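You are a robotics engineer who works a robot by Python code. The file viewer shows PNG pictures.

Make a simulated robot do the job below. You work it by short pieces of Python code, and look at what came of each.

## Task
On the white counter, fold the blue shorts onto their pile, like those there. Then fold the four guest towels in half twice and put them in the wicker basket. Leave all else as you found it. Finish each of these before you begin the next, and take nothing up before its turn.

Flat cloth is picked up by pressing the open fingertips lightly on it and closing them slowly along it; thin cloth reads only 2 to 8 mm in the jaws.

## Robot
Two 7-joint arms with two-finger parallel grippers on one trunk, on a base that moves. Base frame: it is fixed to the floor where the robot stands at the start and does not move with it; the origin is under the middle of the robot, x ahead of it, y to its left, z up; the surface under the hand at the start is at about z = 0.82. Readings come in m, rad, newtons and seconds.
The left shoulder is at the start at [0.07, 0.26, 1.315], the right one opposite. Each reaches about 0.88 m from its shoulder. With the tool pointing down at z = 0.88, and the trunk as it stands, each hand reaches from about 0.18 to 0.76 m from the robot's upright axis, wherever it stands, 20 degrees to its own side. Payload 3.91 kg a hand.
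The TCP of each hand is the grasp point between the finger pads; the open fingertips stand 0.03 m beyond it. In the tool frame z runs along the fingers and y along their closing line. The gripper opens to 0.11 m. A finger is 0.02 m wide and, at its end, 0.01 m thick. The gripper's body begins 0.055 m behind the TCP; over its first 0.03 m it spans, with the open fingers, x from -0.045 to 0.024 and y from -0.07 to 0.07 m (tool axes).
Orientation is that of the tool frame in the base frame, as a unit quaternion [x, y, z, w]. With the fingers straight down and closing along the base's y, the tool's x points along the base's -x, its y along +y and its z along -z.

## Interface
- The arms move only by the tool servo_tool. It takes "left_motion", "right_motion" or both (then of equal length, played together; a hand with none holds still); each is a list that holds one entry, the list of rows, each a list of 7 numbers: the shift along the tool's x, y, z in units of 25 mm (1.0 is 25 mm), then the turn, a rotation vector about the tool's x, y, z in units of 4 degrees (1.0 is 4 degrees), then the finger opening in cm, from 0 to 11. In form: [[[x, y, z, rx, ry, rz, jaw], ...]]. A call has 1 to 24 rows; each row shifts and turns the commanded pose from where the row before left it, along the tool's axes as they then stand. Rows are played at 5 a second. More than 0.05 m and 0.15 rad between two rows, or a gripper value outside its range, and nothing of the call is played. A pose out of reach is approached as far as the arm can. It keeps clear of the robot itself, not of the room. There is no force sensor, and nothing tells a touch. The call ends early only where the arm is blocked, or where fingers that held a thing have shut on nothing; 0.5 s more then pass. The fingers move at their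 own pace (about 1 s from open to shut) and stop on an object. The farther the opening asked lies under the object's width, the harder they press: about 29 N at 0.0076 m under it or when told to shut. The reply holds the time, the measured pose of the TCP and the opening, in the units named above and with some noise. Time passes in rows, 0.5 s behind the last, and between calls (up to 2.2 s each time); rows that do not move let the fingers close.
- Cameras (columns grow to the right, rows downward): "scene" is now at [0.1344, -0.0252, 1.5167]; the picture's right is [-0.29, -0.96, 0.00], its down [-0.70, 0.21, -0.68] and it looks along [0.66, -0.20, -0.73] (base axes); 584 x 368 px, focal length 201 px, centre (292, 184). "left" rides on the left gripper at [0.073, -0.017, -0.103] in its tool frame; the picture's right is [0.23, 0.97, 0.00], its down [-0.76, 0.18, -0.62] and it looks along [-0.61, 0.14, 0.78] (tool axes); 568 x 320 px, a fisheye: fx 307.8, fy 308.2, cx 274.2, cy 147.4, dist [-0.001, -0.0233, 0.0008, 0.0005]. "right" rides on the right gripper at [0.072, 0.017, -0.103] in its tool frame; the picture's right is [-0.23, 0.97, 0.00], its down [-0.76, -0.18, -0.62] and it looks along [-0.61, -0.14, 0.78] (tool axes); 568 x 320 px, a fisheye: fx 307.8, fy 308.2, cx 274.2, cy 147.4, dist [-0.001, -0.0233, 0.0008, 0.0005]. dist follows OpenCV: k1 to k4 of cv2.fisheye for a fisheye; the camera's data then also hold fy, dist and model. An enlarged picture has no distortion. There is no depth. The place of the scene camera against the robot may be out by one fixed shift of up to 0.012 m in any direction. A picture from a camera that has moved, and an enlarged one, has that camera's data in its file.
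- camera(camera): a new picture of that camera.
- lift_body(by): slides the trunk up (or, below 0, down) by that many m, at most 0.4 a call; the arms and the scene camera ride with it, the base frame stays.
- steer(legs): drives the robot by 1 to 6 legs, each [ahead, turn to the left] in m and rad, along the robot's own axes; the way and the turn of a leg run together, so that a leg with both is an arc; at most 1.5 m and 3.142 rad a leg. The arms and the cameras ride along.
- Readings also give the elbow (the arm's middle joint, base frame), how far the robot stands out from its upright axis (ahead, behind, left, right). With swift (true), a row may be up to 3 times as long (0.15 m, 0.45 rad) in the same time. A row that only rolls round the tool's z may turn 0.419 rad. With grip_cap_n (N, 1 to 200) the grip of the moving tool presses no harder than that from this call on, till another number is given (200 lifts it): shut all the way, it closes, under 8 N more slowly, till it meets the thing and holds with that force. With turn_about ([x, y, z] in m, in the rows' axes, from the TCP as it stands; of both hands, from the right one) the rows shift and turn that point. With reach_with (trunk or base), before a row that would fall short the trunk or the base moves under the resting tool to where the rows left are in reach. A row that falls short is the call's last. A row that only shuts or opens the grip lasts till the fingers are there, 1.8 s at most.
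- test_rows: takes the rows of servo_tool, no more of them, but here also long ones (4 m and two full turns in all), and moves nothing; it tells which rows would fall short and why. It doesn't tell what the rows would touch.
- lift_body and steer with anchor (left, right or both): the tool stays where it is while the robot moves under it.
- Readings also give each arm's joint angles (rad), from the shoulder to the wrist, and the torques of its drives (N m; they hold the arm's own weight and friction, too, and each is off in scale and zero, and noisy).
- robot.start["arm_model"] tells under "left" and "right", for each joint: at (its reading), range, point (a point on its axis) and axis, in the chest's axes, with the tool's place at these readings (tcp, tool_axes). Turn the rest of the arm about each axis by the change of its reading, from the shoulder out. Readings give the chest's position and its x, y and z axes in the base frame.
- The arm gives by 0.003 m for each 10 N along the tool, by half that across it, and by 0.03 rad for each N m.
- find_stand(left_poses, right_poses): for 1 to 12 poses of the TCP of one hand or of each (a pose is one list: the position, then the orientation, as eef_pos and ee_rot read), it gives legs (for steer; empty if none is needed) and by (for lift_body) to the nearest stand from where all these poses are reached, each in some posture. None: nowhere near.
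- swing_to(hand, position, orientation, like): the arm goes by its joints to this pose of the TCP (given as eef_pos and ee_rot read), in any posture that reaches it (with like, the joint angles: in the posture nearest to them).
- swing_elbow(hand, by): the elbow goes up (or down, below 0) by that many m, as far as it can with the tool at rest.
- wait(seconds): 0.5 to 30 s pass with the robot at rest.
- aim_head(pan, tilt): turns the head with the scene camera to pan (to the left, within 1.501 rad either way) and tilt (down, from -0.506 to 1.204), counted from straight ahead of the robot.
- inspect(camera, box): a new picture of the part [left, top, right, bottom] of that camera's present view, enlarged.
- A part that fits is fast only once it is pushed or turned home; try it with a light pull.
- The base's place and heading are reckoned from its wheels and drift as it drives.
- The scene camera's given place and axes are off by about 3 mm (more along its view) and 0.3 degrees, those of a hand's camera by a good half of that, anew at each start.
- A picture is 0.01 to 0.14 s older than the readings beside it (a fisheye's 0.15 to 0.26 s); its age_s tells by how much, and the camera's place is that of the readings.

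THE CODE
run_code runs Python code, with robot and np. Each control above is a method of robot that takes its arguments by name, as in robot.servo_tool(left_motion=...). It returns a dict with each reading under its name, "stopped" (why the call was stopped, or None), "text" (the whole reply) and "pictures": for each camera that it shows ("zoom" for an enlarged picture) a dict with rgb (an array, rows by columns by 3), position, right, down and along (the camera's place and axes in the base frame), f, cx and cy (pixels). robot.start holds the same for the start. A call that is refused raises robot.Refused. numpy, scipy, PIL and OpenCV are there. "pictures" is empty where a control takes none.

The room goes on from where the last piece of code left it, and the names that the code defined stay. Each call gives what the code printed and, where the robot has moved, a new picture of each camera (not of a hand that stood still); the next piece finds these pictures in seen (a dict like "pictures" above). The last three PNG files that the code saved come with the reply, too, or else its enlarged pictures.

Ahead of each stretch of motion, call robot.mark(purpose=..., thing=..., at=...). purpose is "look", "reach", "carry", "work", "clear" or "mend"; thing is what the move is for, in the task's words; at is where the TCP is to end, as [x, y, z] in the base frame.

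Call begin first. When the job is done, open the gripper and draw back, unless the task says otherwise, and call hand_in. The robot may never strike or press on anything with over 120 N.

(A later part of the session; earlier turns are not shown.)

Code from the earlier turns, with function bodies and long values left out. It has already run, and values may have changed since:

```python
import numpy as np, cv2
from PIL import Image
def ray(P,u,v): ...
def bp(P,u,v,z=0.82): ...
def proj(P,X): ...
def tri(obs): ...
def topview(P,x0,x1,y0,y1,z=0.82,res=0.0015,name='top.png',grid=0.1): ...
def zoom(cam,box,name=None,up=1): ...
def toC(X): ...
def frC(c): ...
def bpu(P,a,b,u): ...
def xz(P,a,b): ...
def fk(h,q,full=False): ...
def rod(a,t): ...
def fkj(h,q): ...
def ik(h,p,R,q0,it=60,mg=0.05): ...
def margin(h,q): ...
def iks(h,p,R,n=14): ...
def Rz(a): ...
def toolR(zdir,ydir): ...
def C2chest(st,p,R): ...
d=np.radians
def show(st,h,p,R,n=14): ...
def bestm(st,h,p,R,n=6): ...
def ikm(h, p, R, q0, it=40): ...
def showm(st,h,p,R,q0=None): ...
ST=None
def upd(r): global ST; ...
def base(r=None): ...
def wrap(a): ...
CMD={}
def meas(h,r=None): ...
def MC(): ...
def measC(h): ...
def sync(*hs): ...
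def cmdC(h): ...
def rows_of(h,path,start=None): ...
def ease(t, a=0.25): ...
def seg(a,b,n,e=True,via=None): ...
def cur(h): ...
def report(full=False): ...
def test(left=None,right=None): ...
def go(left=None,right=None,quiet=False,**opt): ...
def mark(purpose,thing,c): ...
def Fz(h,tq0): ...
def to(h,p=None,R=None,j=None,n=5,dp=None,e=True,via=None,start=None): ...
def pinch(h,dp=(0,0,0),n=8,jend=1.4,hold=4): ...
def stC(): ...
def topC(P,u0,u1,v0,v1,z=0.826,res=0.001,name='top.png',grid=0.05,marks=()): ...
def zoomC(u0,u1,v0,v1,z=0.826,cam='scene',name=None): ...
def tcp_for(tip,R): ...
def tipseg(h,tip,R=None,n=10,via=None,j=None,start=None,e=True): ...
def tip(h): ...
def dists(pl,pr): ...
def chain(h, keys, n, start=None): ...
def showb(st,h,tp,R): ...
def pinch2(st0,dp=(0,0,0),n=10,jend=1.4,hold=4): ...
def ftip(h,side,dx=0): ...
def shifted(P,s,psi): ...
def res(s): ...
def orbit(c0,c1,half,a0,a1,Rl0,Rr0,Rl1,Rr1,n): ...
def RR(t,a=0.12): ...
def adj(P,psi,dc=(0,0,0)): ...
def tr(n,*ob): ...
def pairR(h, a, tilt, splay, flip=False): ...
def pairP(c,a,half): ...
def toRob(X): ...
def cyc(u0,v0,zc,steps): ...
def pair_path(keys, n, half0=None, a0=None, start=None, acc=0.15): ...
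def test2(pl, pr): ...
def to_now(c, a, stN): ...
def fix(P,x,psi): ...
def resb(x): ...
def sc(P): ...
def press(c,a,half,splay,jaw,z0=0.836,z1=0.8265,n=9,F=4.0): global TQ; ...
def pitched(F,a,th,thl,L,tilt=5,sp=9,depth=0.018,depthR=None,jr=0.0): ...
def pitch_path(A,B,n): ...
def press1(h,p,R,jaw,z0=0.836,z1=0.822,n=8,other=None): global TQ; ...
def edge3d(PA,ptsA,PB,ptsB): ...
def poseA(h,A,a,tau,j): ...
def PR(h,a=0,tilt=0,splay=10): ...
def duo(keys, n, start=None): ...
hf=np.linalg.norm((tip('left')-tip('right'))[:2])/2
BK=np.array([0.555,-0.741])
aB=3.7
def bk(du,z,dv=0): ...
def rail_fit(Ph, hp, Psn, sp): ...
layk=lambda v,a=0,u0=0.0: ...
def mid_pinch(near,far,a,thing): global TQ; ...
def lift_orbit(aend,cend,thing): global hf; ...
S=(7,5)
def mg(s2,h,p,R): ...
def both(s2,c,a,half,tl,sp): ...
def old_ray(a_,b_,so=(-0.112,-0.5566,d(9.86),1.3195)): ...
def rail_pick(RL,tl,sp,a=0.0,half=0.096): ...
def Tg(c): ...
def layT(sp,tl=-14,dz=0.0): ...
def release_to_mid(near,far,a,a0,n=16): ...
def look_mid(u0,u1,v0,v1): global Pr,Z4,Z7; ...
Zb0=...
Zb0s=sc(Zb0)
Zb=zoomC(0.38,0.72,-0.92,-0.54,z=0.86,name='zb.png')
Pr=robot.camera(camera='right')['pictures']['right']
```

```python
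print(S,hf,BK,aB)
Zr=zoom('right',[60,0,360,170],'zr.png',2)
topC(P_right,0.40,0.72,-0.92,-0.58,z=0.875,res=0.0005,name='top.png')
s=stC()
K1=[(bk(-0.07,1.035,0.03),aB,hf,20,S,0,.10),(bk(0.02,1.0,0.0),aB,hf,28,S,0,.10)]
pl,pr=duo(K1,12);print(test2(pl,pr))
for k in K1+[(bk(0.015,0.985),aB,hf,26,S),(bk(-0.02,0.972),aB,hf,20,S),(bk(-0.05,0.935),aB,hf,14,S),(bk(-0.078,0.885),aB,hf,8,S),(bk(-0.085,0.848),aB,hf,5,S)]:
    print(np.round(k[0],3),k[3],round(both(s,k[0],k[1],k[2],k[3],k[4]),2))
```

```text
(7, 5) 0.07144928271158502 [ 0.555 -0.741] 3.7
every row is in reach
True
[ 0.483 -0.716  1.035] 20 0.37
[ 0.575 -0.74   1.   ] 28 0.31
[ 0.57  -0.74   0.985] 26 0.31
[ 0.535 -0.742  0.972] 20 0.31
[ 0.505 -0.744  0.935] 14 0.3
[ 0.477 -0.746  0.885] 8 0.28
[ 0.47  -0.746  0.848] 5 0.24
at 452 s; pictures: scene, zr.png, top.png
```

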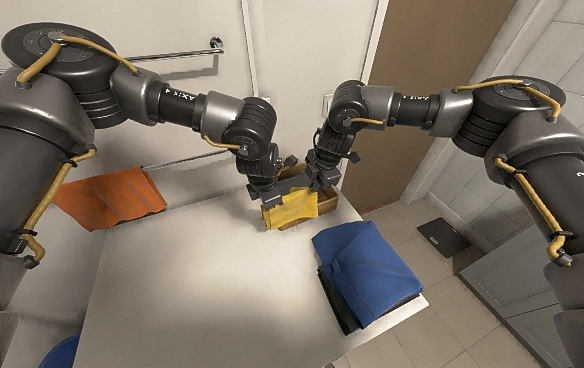

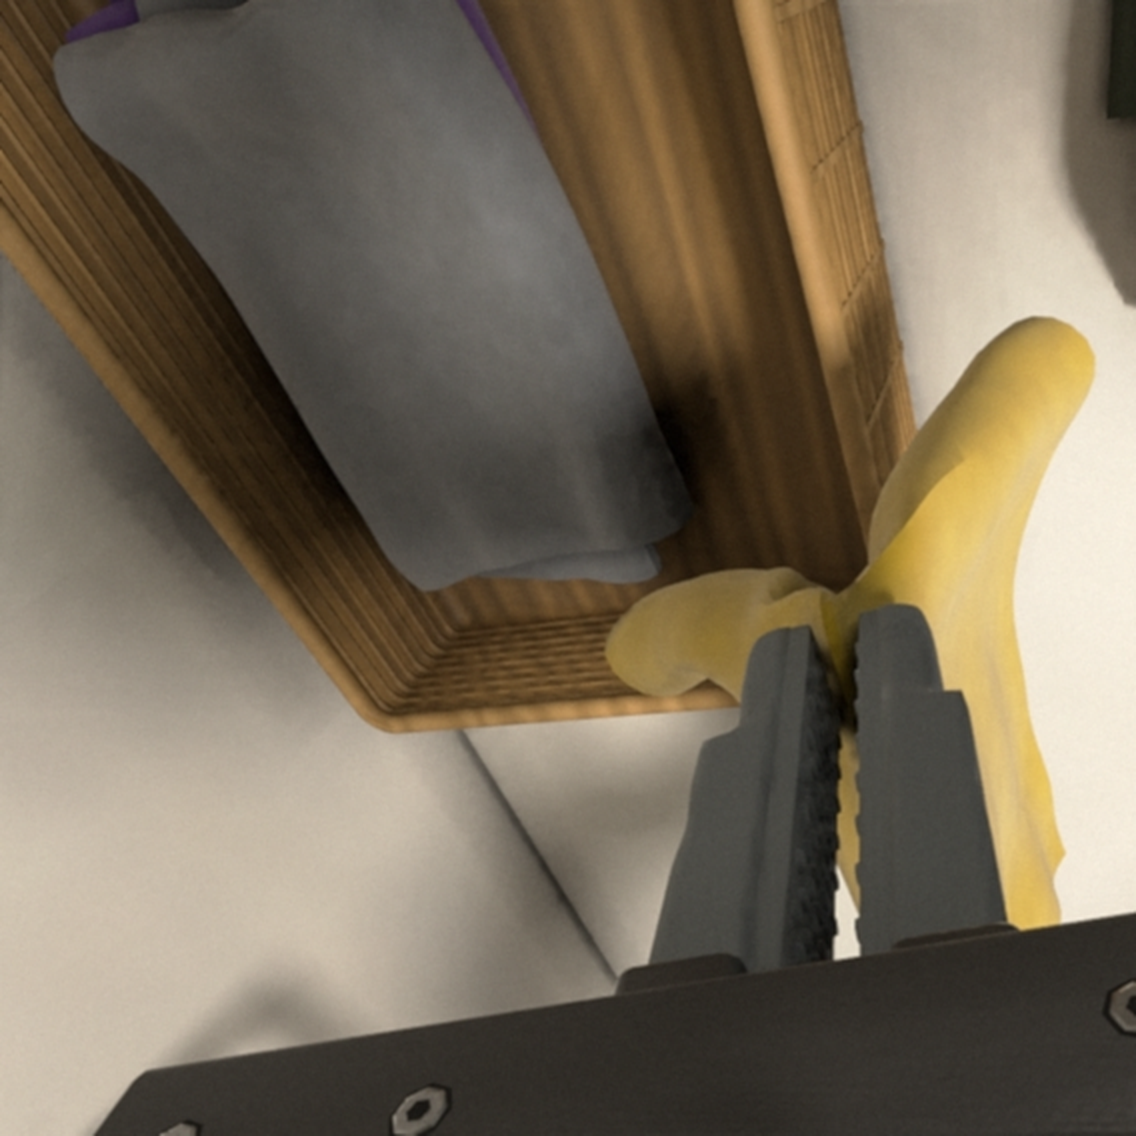

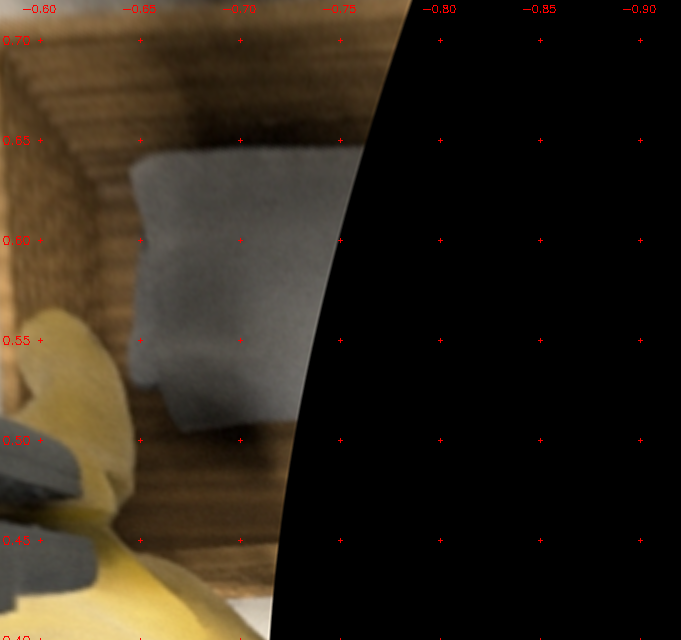

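```python
mark('carry','yellow guest towel',bk(0.018,1.03))
K1=[(bk(-0.07,1.04,0.025),aB,hf,18,S,0,.11),(bk(0.018,1.003,0.0),aB,hf,24,S,0,.10)]
pl,pr=duo(K1,13)
if test2(pl,pr): go(pl,pr)
Zs=zoomC(0.40,0.70,-0.90,-0.58,z=0.92,name='zs.png')
for c in ['left','right']:
    P=robot.camera(camera=c)['pictures'][c]
    im=Image.fromarray(P['rgb']);im.resize((im.width*2,im.height*2),Image.LANCZOS).save(c+'_n.png');globals()['P_'+c]=P
```

```text
every row is in reach
left C [ 0.5555 -0.6658  1.0298] err mm [-0.6 -0.1 -0.4] rot 0.3 open 0.0101 q [ 1.7  -0.13 -2.17  0.98 -1.01  0.02 -1.53] el [ 0.37 -0.43  1.35]
right C [ 0.5654 -0.8143  1.0306] err mm [-0.2  0.2  0.3] rot 0.2 open 0.0061 q [ 1.58  0.02 -1.97  0.6  -0.89  0.3   0.31] el [ 0.22 -0.83  1.31]
t 455.6 chest z 1.3194 stopped None
at 456 s; pictures: scene, right, left, zs.png, left_n.png, right_n.png
```

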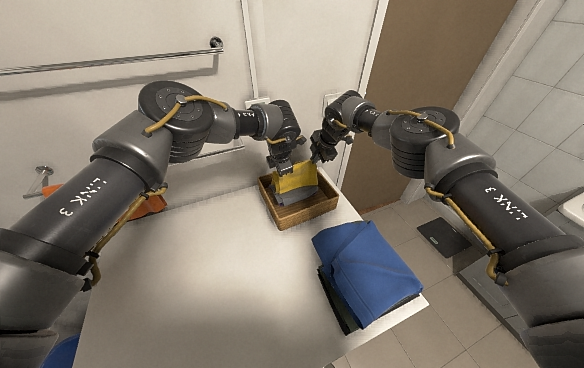

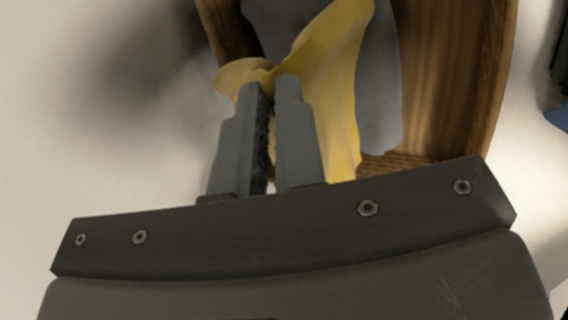

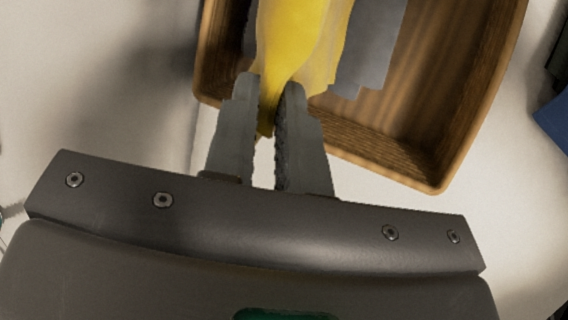

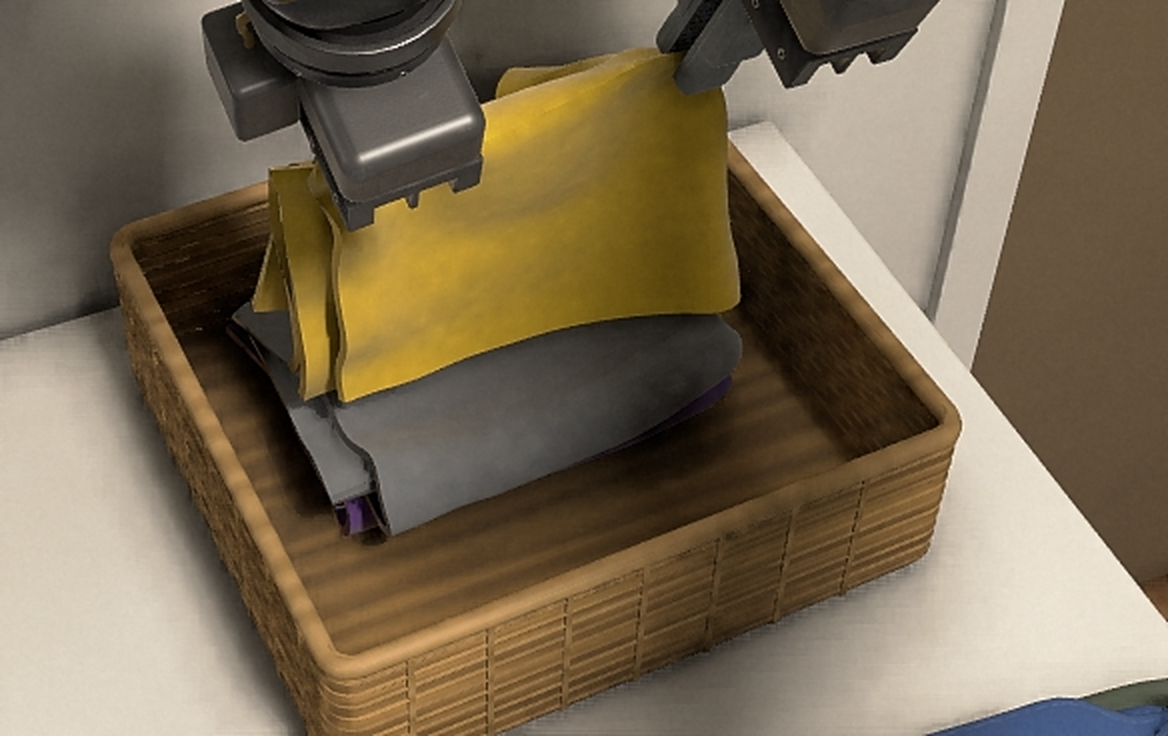

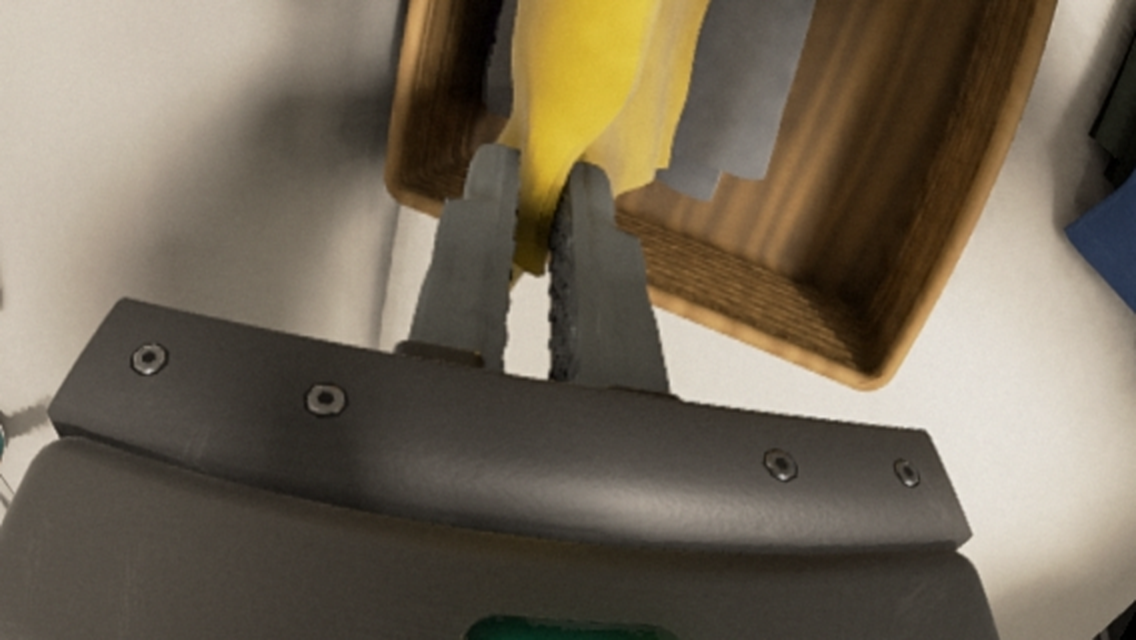

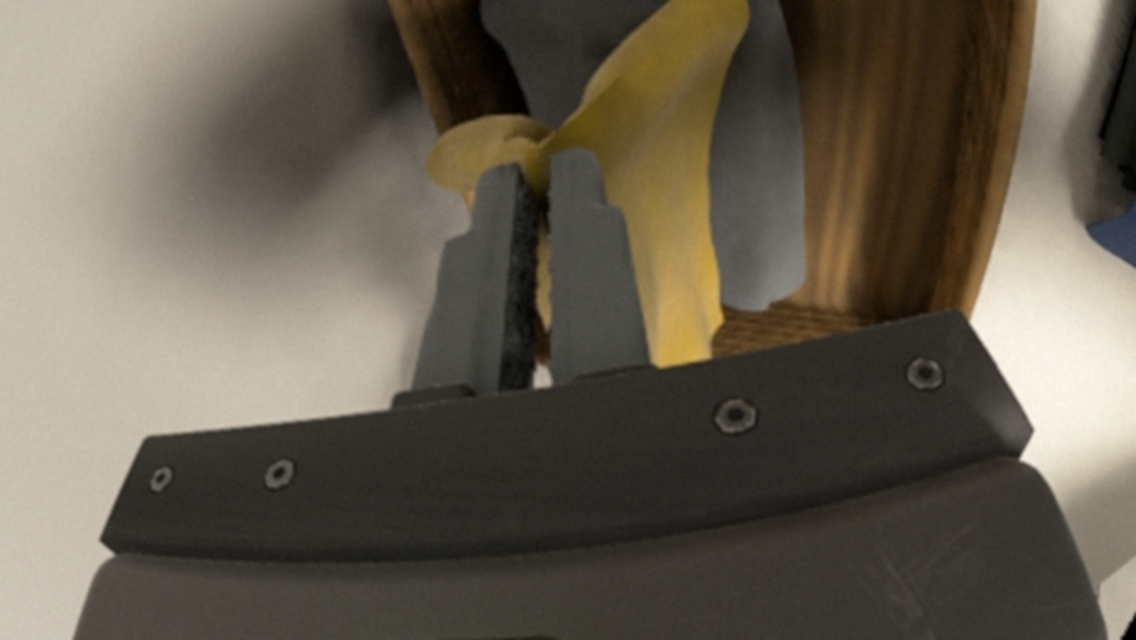

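```python
Zs2=sc(Zs)
def inb(p):
    x=np.array(p[:2])-BK;return np.round([x@[np.cos(d(aB)),np.sin(d(aB))],x@[-np.sin(d(aB)),np.cos(d(aB))],p[2]],3)
print(inb(tr('near L',(Zs2,342,402),(P_left,668,168))))
print(inb(tr('near R',(Zs2,738,303),(P_right,735,5))))
print(inb(tr('far R',(Zs2,502,76),(P_right,435,172))))
print(inb(tr('grey front L',(Zs2,392,535),(P_left,765,178))))
print(inb(tr('grey front L2',(Zs2,335,503),(P_left,708,200))))
print(inb(tip('left')),inb(tip('right')))
Zr=zoom('right',[190,0,390,120],'zr.png',2)
Zs3=zoom('scene',[265,145,330,200],'zs3.png',2)
```

```text
near L [ 0.5507 -0.6571  0.8921] [(-3.6, -1.5), (3.1, -1.9)]
[0.001 0.084 0.892]
near R [ 0.5428 -0.8277  0.8948] [(-6.5, -4.5), (6.9, -5.3)]
[-0.018 -0.086  0.895]
far R [ 0.6581 -0.7723  0.9444] [(-1.2, -3.2), (3.2, -1.7)]
[ 0.101 -0.038  0.944]
grey front L [ 0.5101 -0.6614  0.8515] [(-4.6, -1.2), (3.3, -2.2)]
[-0.04   0.082  0.852]
grey front L2 [ 0.5296 -0.643   0.8594] [(-6.0, -2.3), (4.7, -2.8)]
[-0.019  0.099  0.859]
[0.017 0.071 1.003] [ 0.018 -0.071  1.003]
at 456 s; pictures: zr.png, zs3.png
```

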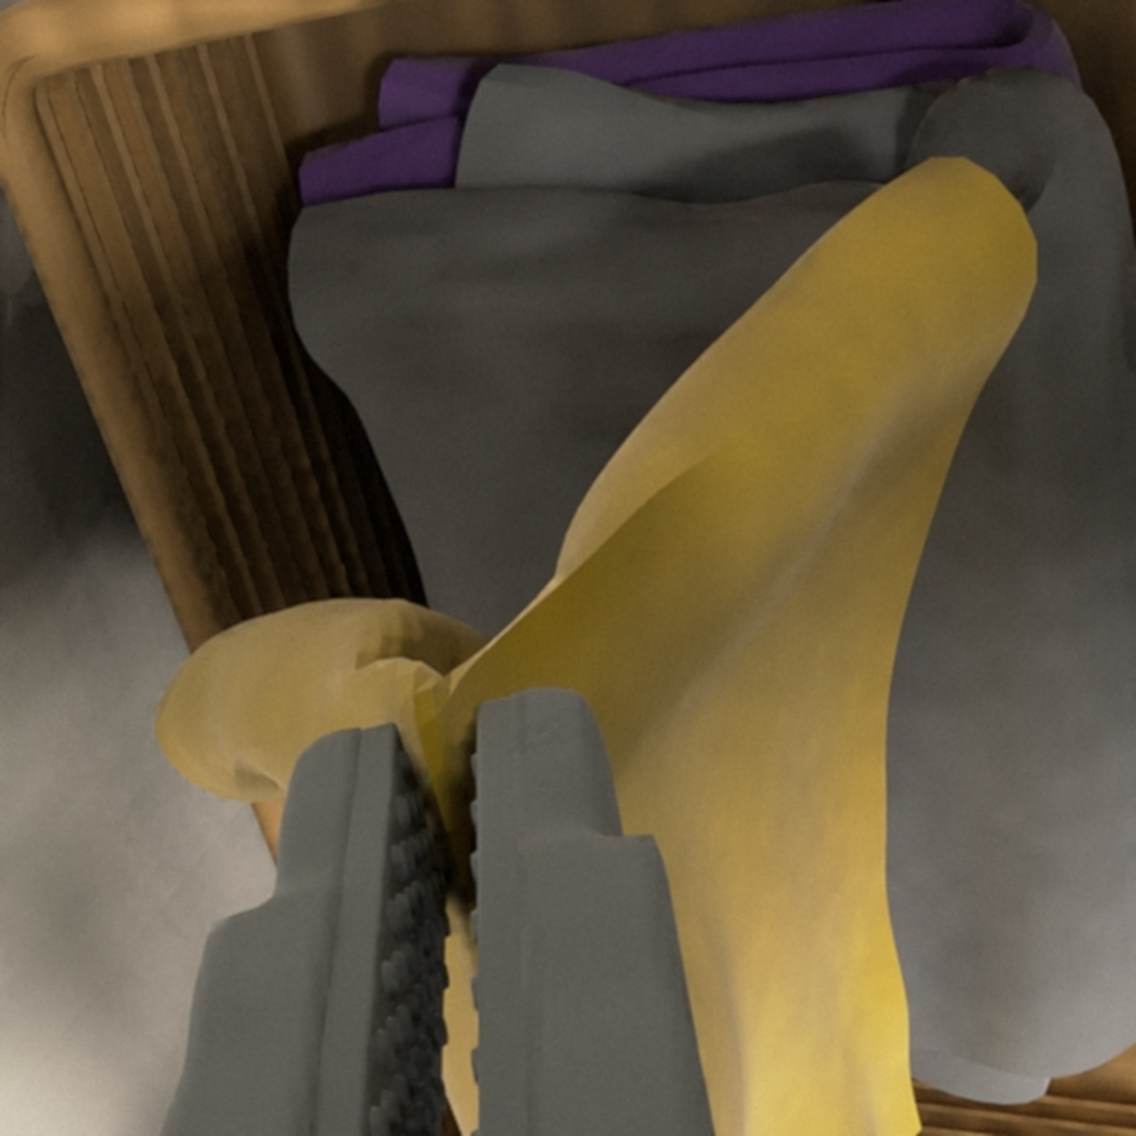

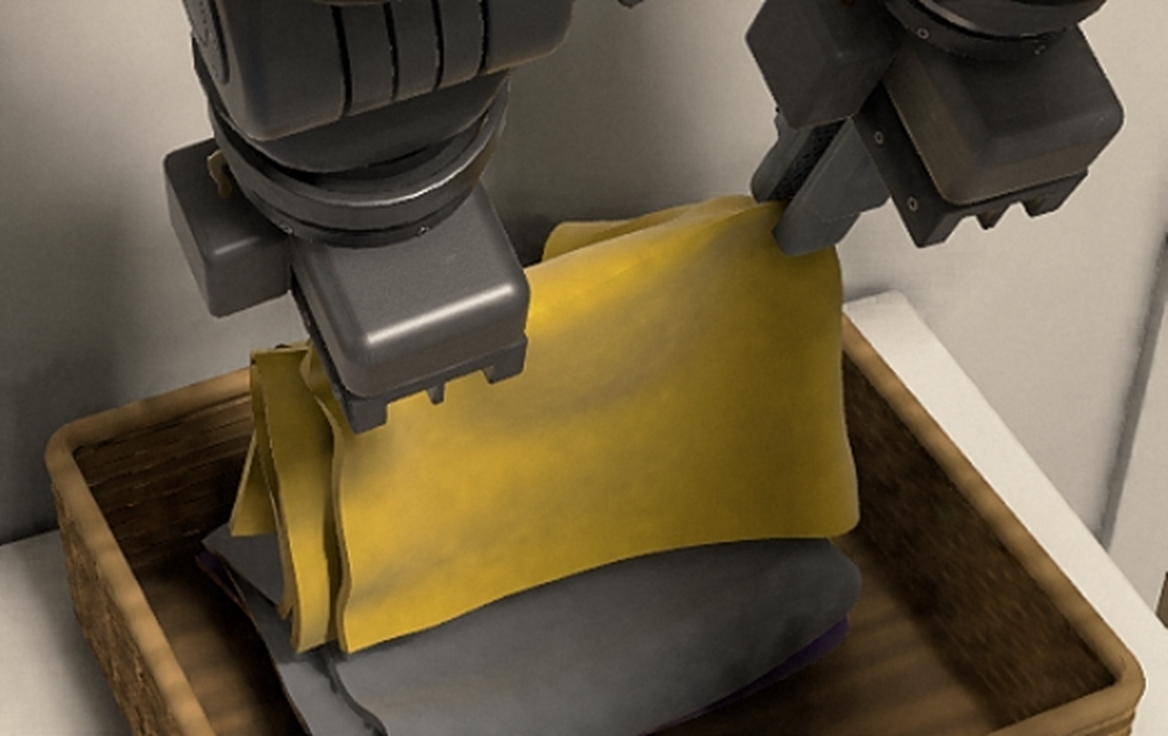

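```python
mark('carry','yellow guest towel',bk(-0.083,0.88))
K2=[(bk(0.029,0.988),aB+4,hf,25,S,0,.035),(bk(-0.016,0.980),aB+3,hf,20,S,0,.05),(bk(-0.05,0.955),aB+1.5,hf,14,S,0,.045),(bk(-0.073,0.915),aB+0.5,hf,8,S,0,.048),(bk(-0.081,0.88),aB,hf,4,S,0,.036),(bk(-0.082,0.853),aB,hf,2,S,0,.035)]
print([round(both(stC(),*k[:5]),2) for k in K2])
pl,pr=duo(K2,17)
TQ={k:np.array(ST[k+'_joint torques']) for k in CMD}
if test2(pl,pr): go(pl,pr)
Zs=zoomC(0.40,0.70,-0.90,-0.58,z=0.90,name='zs.png')
for c in ['left','right']:
    P=robot.camera(camera=c)['pictures'][c]
    im=Image.fromarray(P['rgb']);im.resize((im.width*2,im.height*2),Image.LANCZOS).save(c+'_n.png');globals()['P_'+c]=P
```

```text
[np.float64(0.27), np.float64(0.29), np.float64(0.3), np.float64(0.3), np.float64(0.25), np.float64(-0.03)]
every row is in reach
left C [ 0.4667 -0.6714  0.8828] err mm [-0.5  0.   0. ] rot 0.2 open 0.0099 q [ 1.42 -0.19 -2.17  0.76 -0.93  0.26 -1.6 ] el [ 0.35 -0.45  1.25]
right C [ 0.4753 -0.8183  0.8834] err mm [-1.6  2.   0.5] rot 0.3 open 0.0059 q [ 1.34 -0.16 -2.56  0.3  -0.79  0.82  0.5 ] el [ 0.22 -0.77  1.21]
t 460.4 chest z 1.3203 stopped None
at 460 s; pictures: scene, right, left, zs.png, left_n.png, right_n.png
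```

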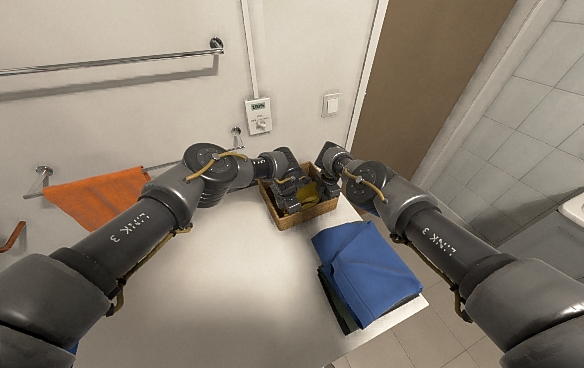

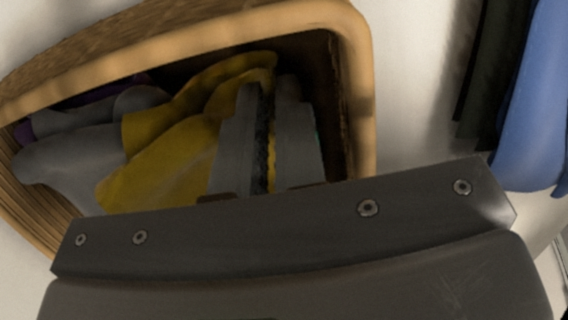

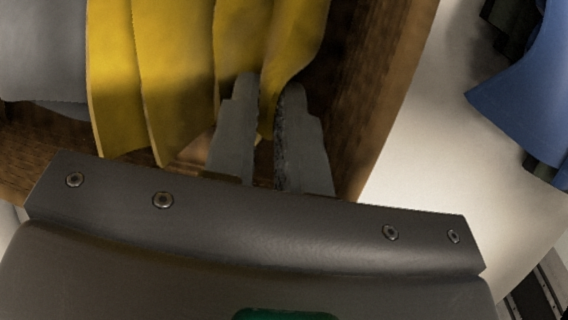

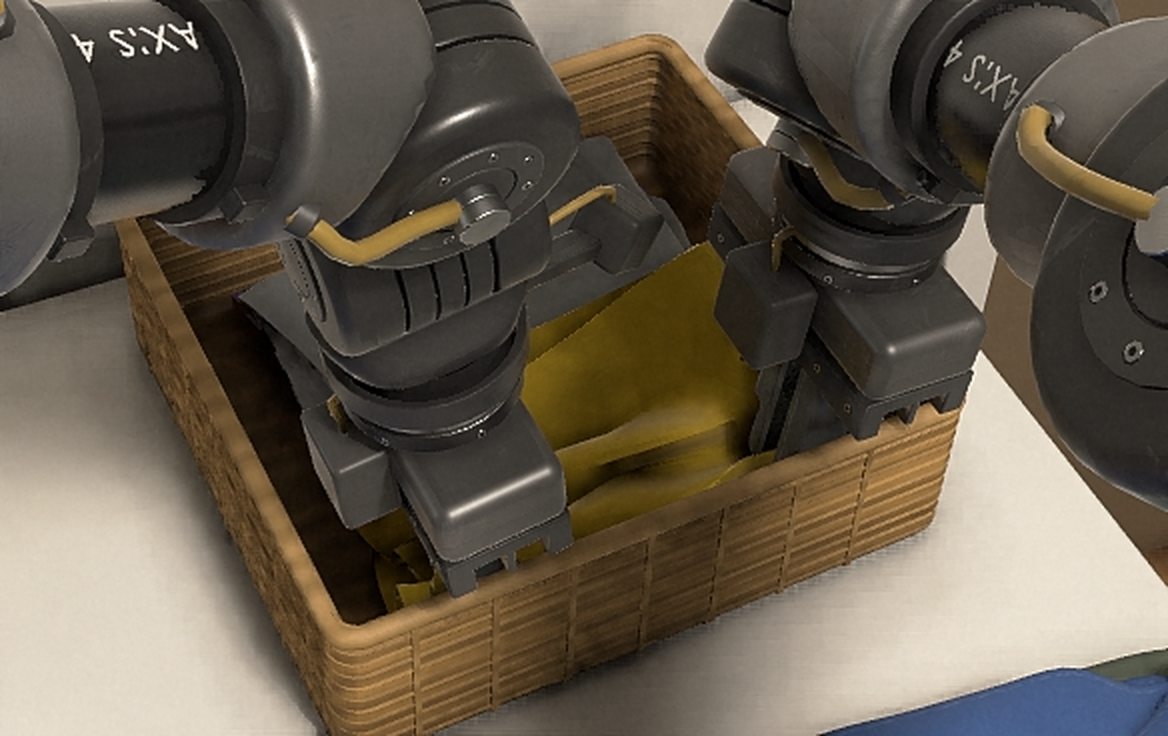

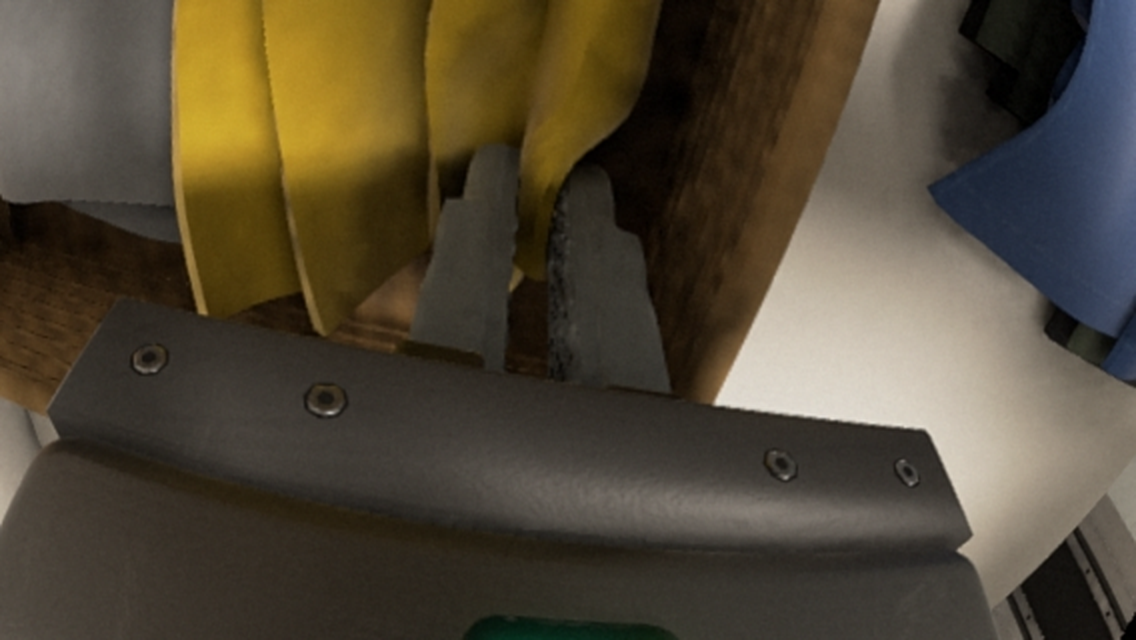

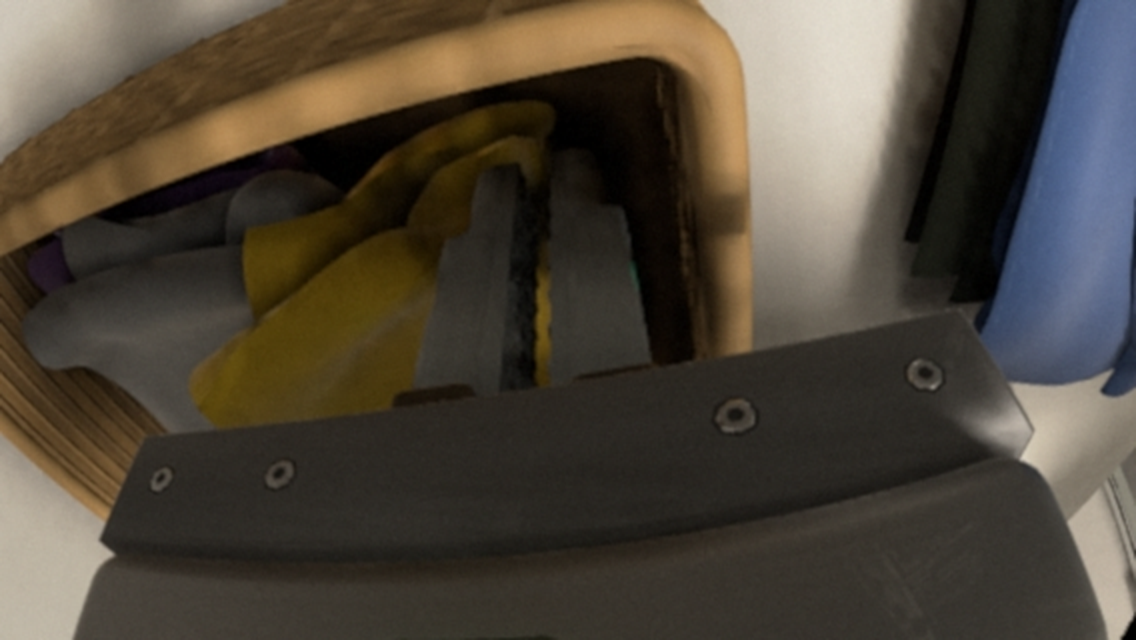

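```python
def br(P,name,g=0.6,up=2):
    im=(255*(P['rgb']/255.)**g).astype(np.uint8);im=Image.fromarray(im);im.resize((im.width*up,im.height*up),Image.LANCZOS).save(name)
Zl=zoom('left',[60,0,360,200]);br(Zl,'zl.png',0.7)
Zr=zoom('right',[60,20,340,220]);br(Zr,'zr.png',0.55)
Zs=zoom('scene',[268,175,330,225]);br(Zs,'zs.png',0.55)
```

```text
at 460 s; pictures: zl.png, zr.png, zs.png
```

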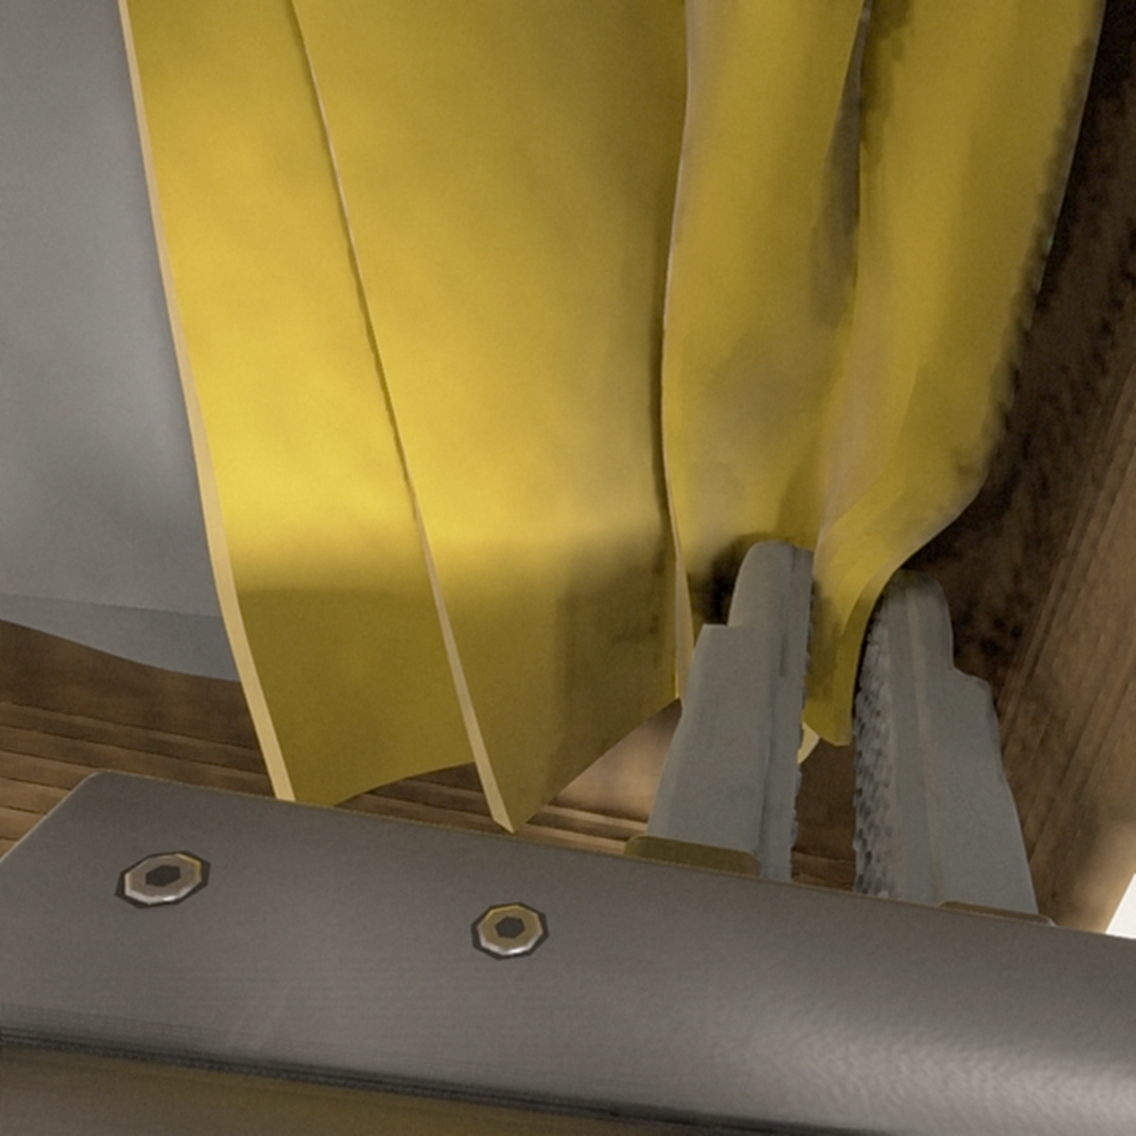

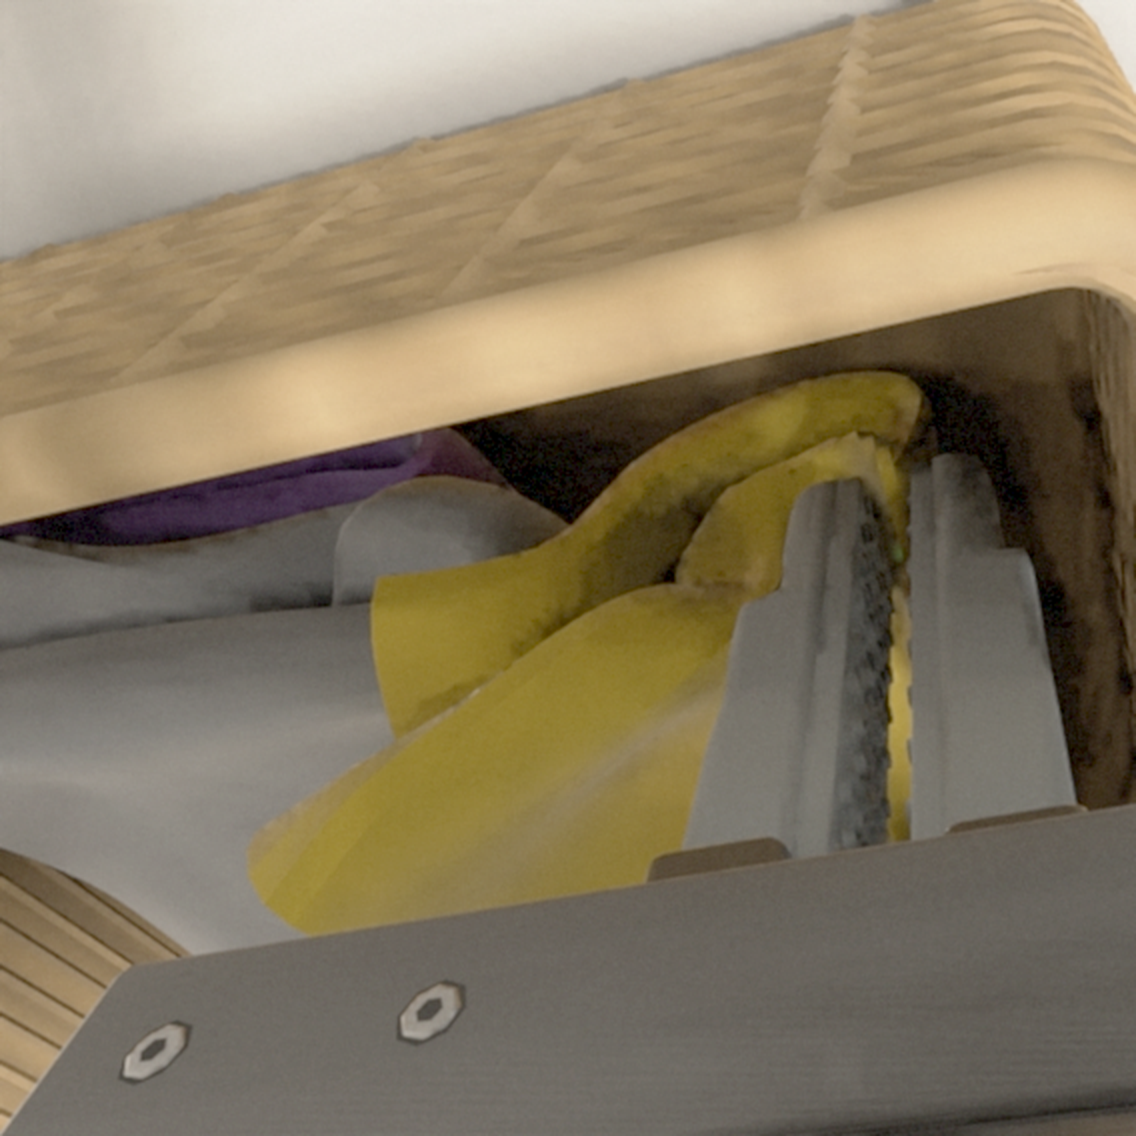

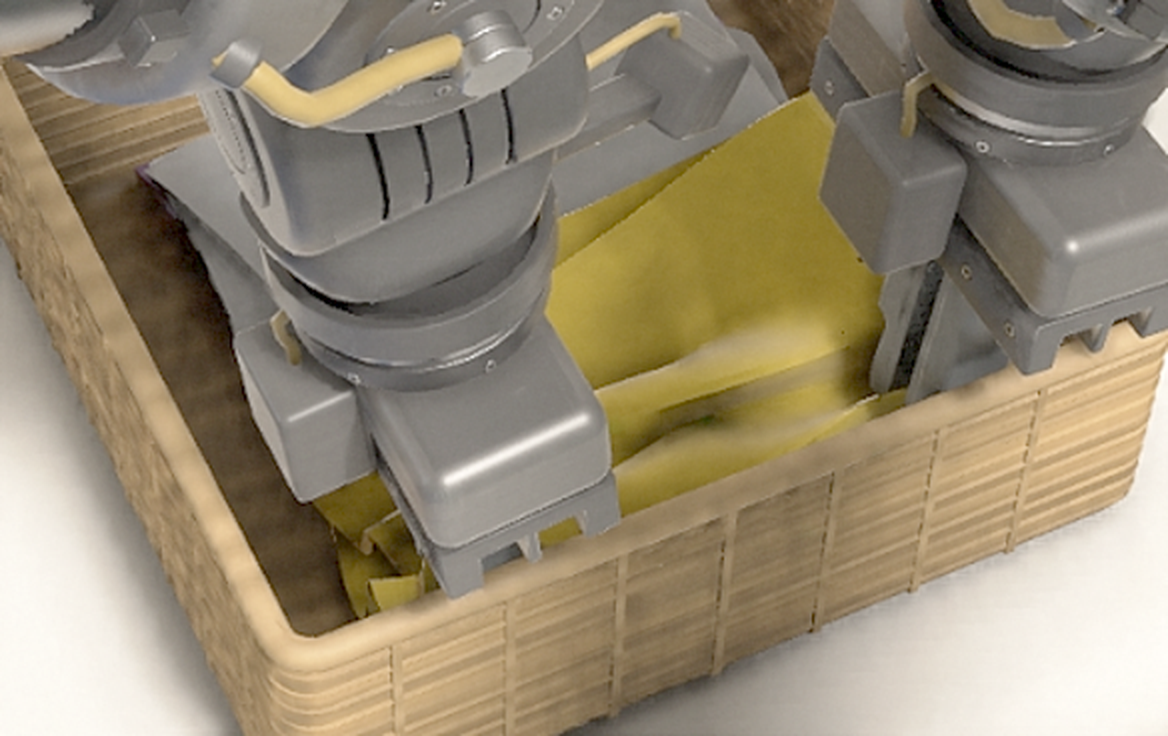

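```python
def bpdv(P,a,b,dv):
    dd=ray(P,a/2,b/2);o=np.array(P['position']);p0=toC(o);p1=toC(o+dd)
    f=lambda p:(p[:2]-BK)@[-np.sin(d(aB)),np.cos(d(aB))]
    t=(dv-f(p0))/(f(p1)-f(p0));return inb(p0+t*(p1-p0))
print('camL',inb(toC(Zl['position'])),'camR',inb(toC(Zr['position'])))
for n,a,b in [('c1',290,812),('c2',512,830),('ridge end',680,695),('fold',835,743),('grey',200,612)]:
    print(n,[bpdv(Zl,a,b,dv) for dv in (0.08,0.09,0.10)])
for n,a,b in [('bottom corner',378,578),('top corner',255,860),('notch',690,585),('fold',915,395)]:
    print(n,[bpdv(Zr,a,b,dv) for dv in (-0.05,-0.065,-0.08,-0.09)])
Zs2=sc(Zs)
print(inb(tr('top R corner',(Zs2,812,92),(Zr,262,850))))
print('edge at',[inb(toC(bp(Zs2,a/2,b/2,z))) for a,b in [(560,220),(700,158),(560,265)] for z in (0.885,0.90)])
print('edge top',[inb(toC(bp(Zl,a/2,b/2,z))) for a,b in [(125,5),(298,5),(688,5)] for z in (0.87,0.885,0.90)])
```

```text
camL [-0.071  0.015  0.994] camR [-0.105 -0.154  0.978]
c1 [array([-0.025,  0.08 ,  0.917]), array([-0.018,  0.09 ,  0.905]), array([-0.011,  0.1  ,  0.893])]
c2 [array([-0.047,  0.08 ,  0.913]), array([-0.043,  0.09 ,  0.901]), array([-0.039,  0.1  ,  0.889])]
ridge end [array([-0.059,  0.08 ,  0.875]), array([-0.057,  0.09 ,  0.857]), array([-0.055,  0.1  ,  0.839])]
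fold [array([-0.082,  0.08 ,  0.88 ]), array([-0.084,  0.09 ,  0.863]), array([-0.086,  0.1  ,  0.845])]
grey [array([0.006, 0.08 , 0.88 ]), array([0.018, 0.09 , 0.862]), array([0.03 , 0.1  , 0.845])]
bottom corner [array([ 0.044, -0.05 ,  0.805]), array([ 0.022, -0.065,  0.83 ]), array([ 0.001, -0.08 ,  0.855]), array([-0.013, -0.09 ,  0.872])]
top corner [array([ 0.031, -0.05 ,  0.884]), array([ 0.011, -0.065,  0.897]), array([-0.009, -0.08 ,  0.911]), array([-0.022, -0.09 ,  0.92 ])]
notch [array([-0.035, -0.05 ,  0.829]), array([-0.045, -0.065,  0.851]), array([-0.055, -0.08 ,  0.872]), array([-0.062, -0.09 ,  0.887])]
fold [array([-0.078, -0.05 ,  0.771]), array([-0.082, -0.065,  0.801]), array([-0.086, -0.08 ,  0.831]), array([-0.088, -0.09 ,  0.851])]
top R corner [ 0.5507 -0.8202  0.9074] [(-0.3, -3.9), (10.6, -4.9)]
[-0.009 -0.079  0.907]
edge at [array([-0.008,  0.002,  0.885]), array([-0.02 ,  0.009,  0.9  ]), array([-0.004, -0.046,  0.885]), array([-0.016, -0.039,  0.9  ]), array([-0.023,  0.01 ,  0.885]), array([-0.035,  0.016,  0.9  ])]
edge top [array([0.01 , 0.014, 0.87 ]), array([0.   , 0.014, 0.885]), array([-0.009,  0.014,  0.9  ]), array([-0.008,  0.01 ,  0.87 ]), array([-0.015,  0.011,  0.885]), array([-0.023,  0.011,  0.9  ]), array([-0.048,  0.001,  0.87 ]), array([-0.051,  0.003,  0.885]), array([-0.054,  0.004,  0.9  ])]
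at 460 s; pictures: none, as the robot has not moved
```

```python
mark('mend','yellow guest towel',bk(-0.094,0.926))
K3=[(bk(-0.083,0.874),aB,hf,7,S,0,.03),(bk(-0.086,0.899),aB,hf,19,S,0,.05)]
pl,pr=duo(K3,7)
if test2(pl,pr): go(pl,pr)
Zl=zoom('left',[60,0,360,200]);br(Zl,'zl.png',0.7)
Zr=zoom('right',[60,0,340,220]);br(Zr,'zr.png',0.55)
Zs=zoom('scene',[268,175,330,225]);br(Zs,'zs.png',0.55)
```

```text
every row is in reach
left C [ 0.4542 -0.6719  0.9271] err mm [-0.5  0.3 -0.1] rot 0.2 open 0.0099 q [ 1.54 -0.15 -2.13  1.17 -1.   -0.17 -1.35] el [ 0.36 -0.44  1.29]
right C [ 0.464  -0.8221  0.9273] err mm [-0.3 -1.   0. ] rot 0.0 open 0.0059 q [ 1.42  0.3  -1.82  1.11 -0.9  -0.04  0.37] el [ 0.17 -0.92  1.25]
t 462.8 chest z 1.3202 stopped None
at 463 s; pictures: scene, right, left, zl.png, zr.png, zs.png
```

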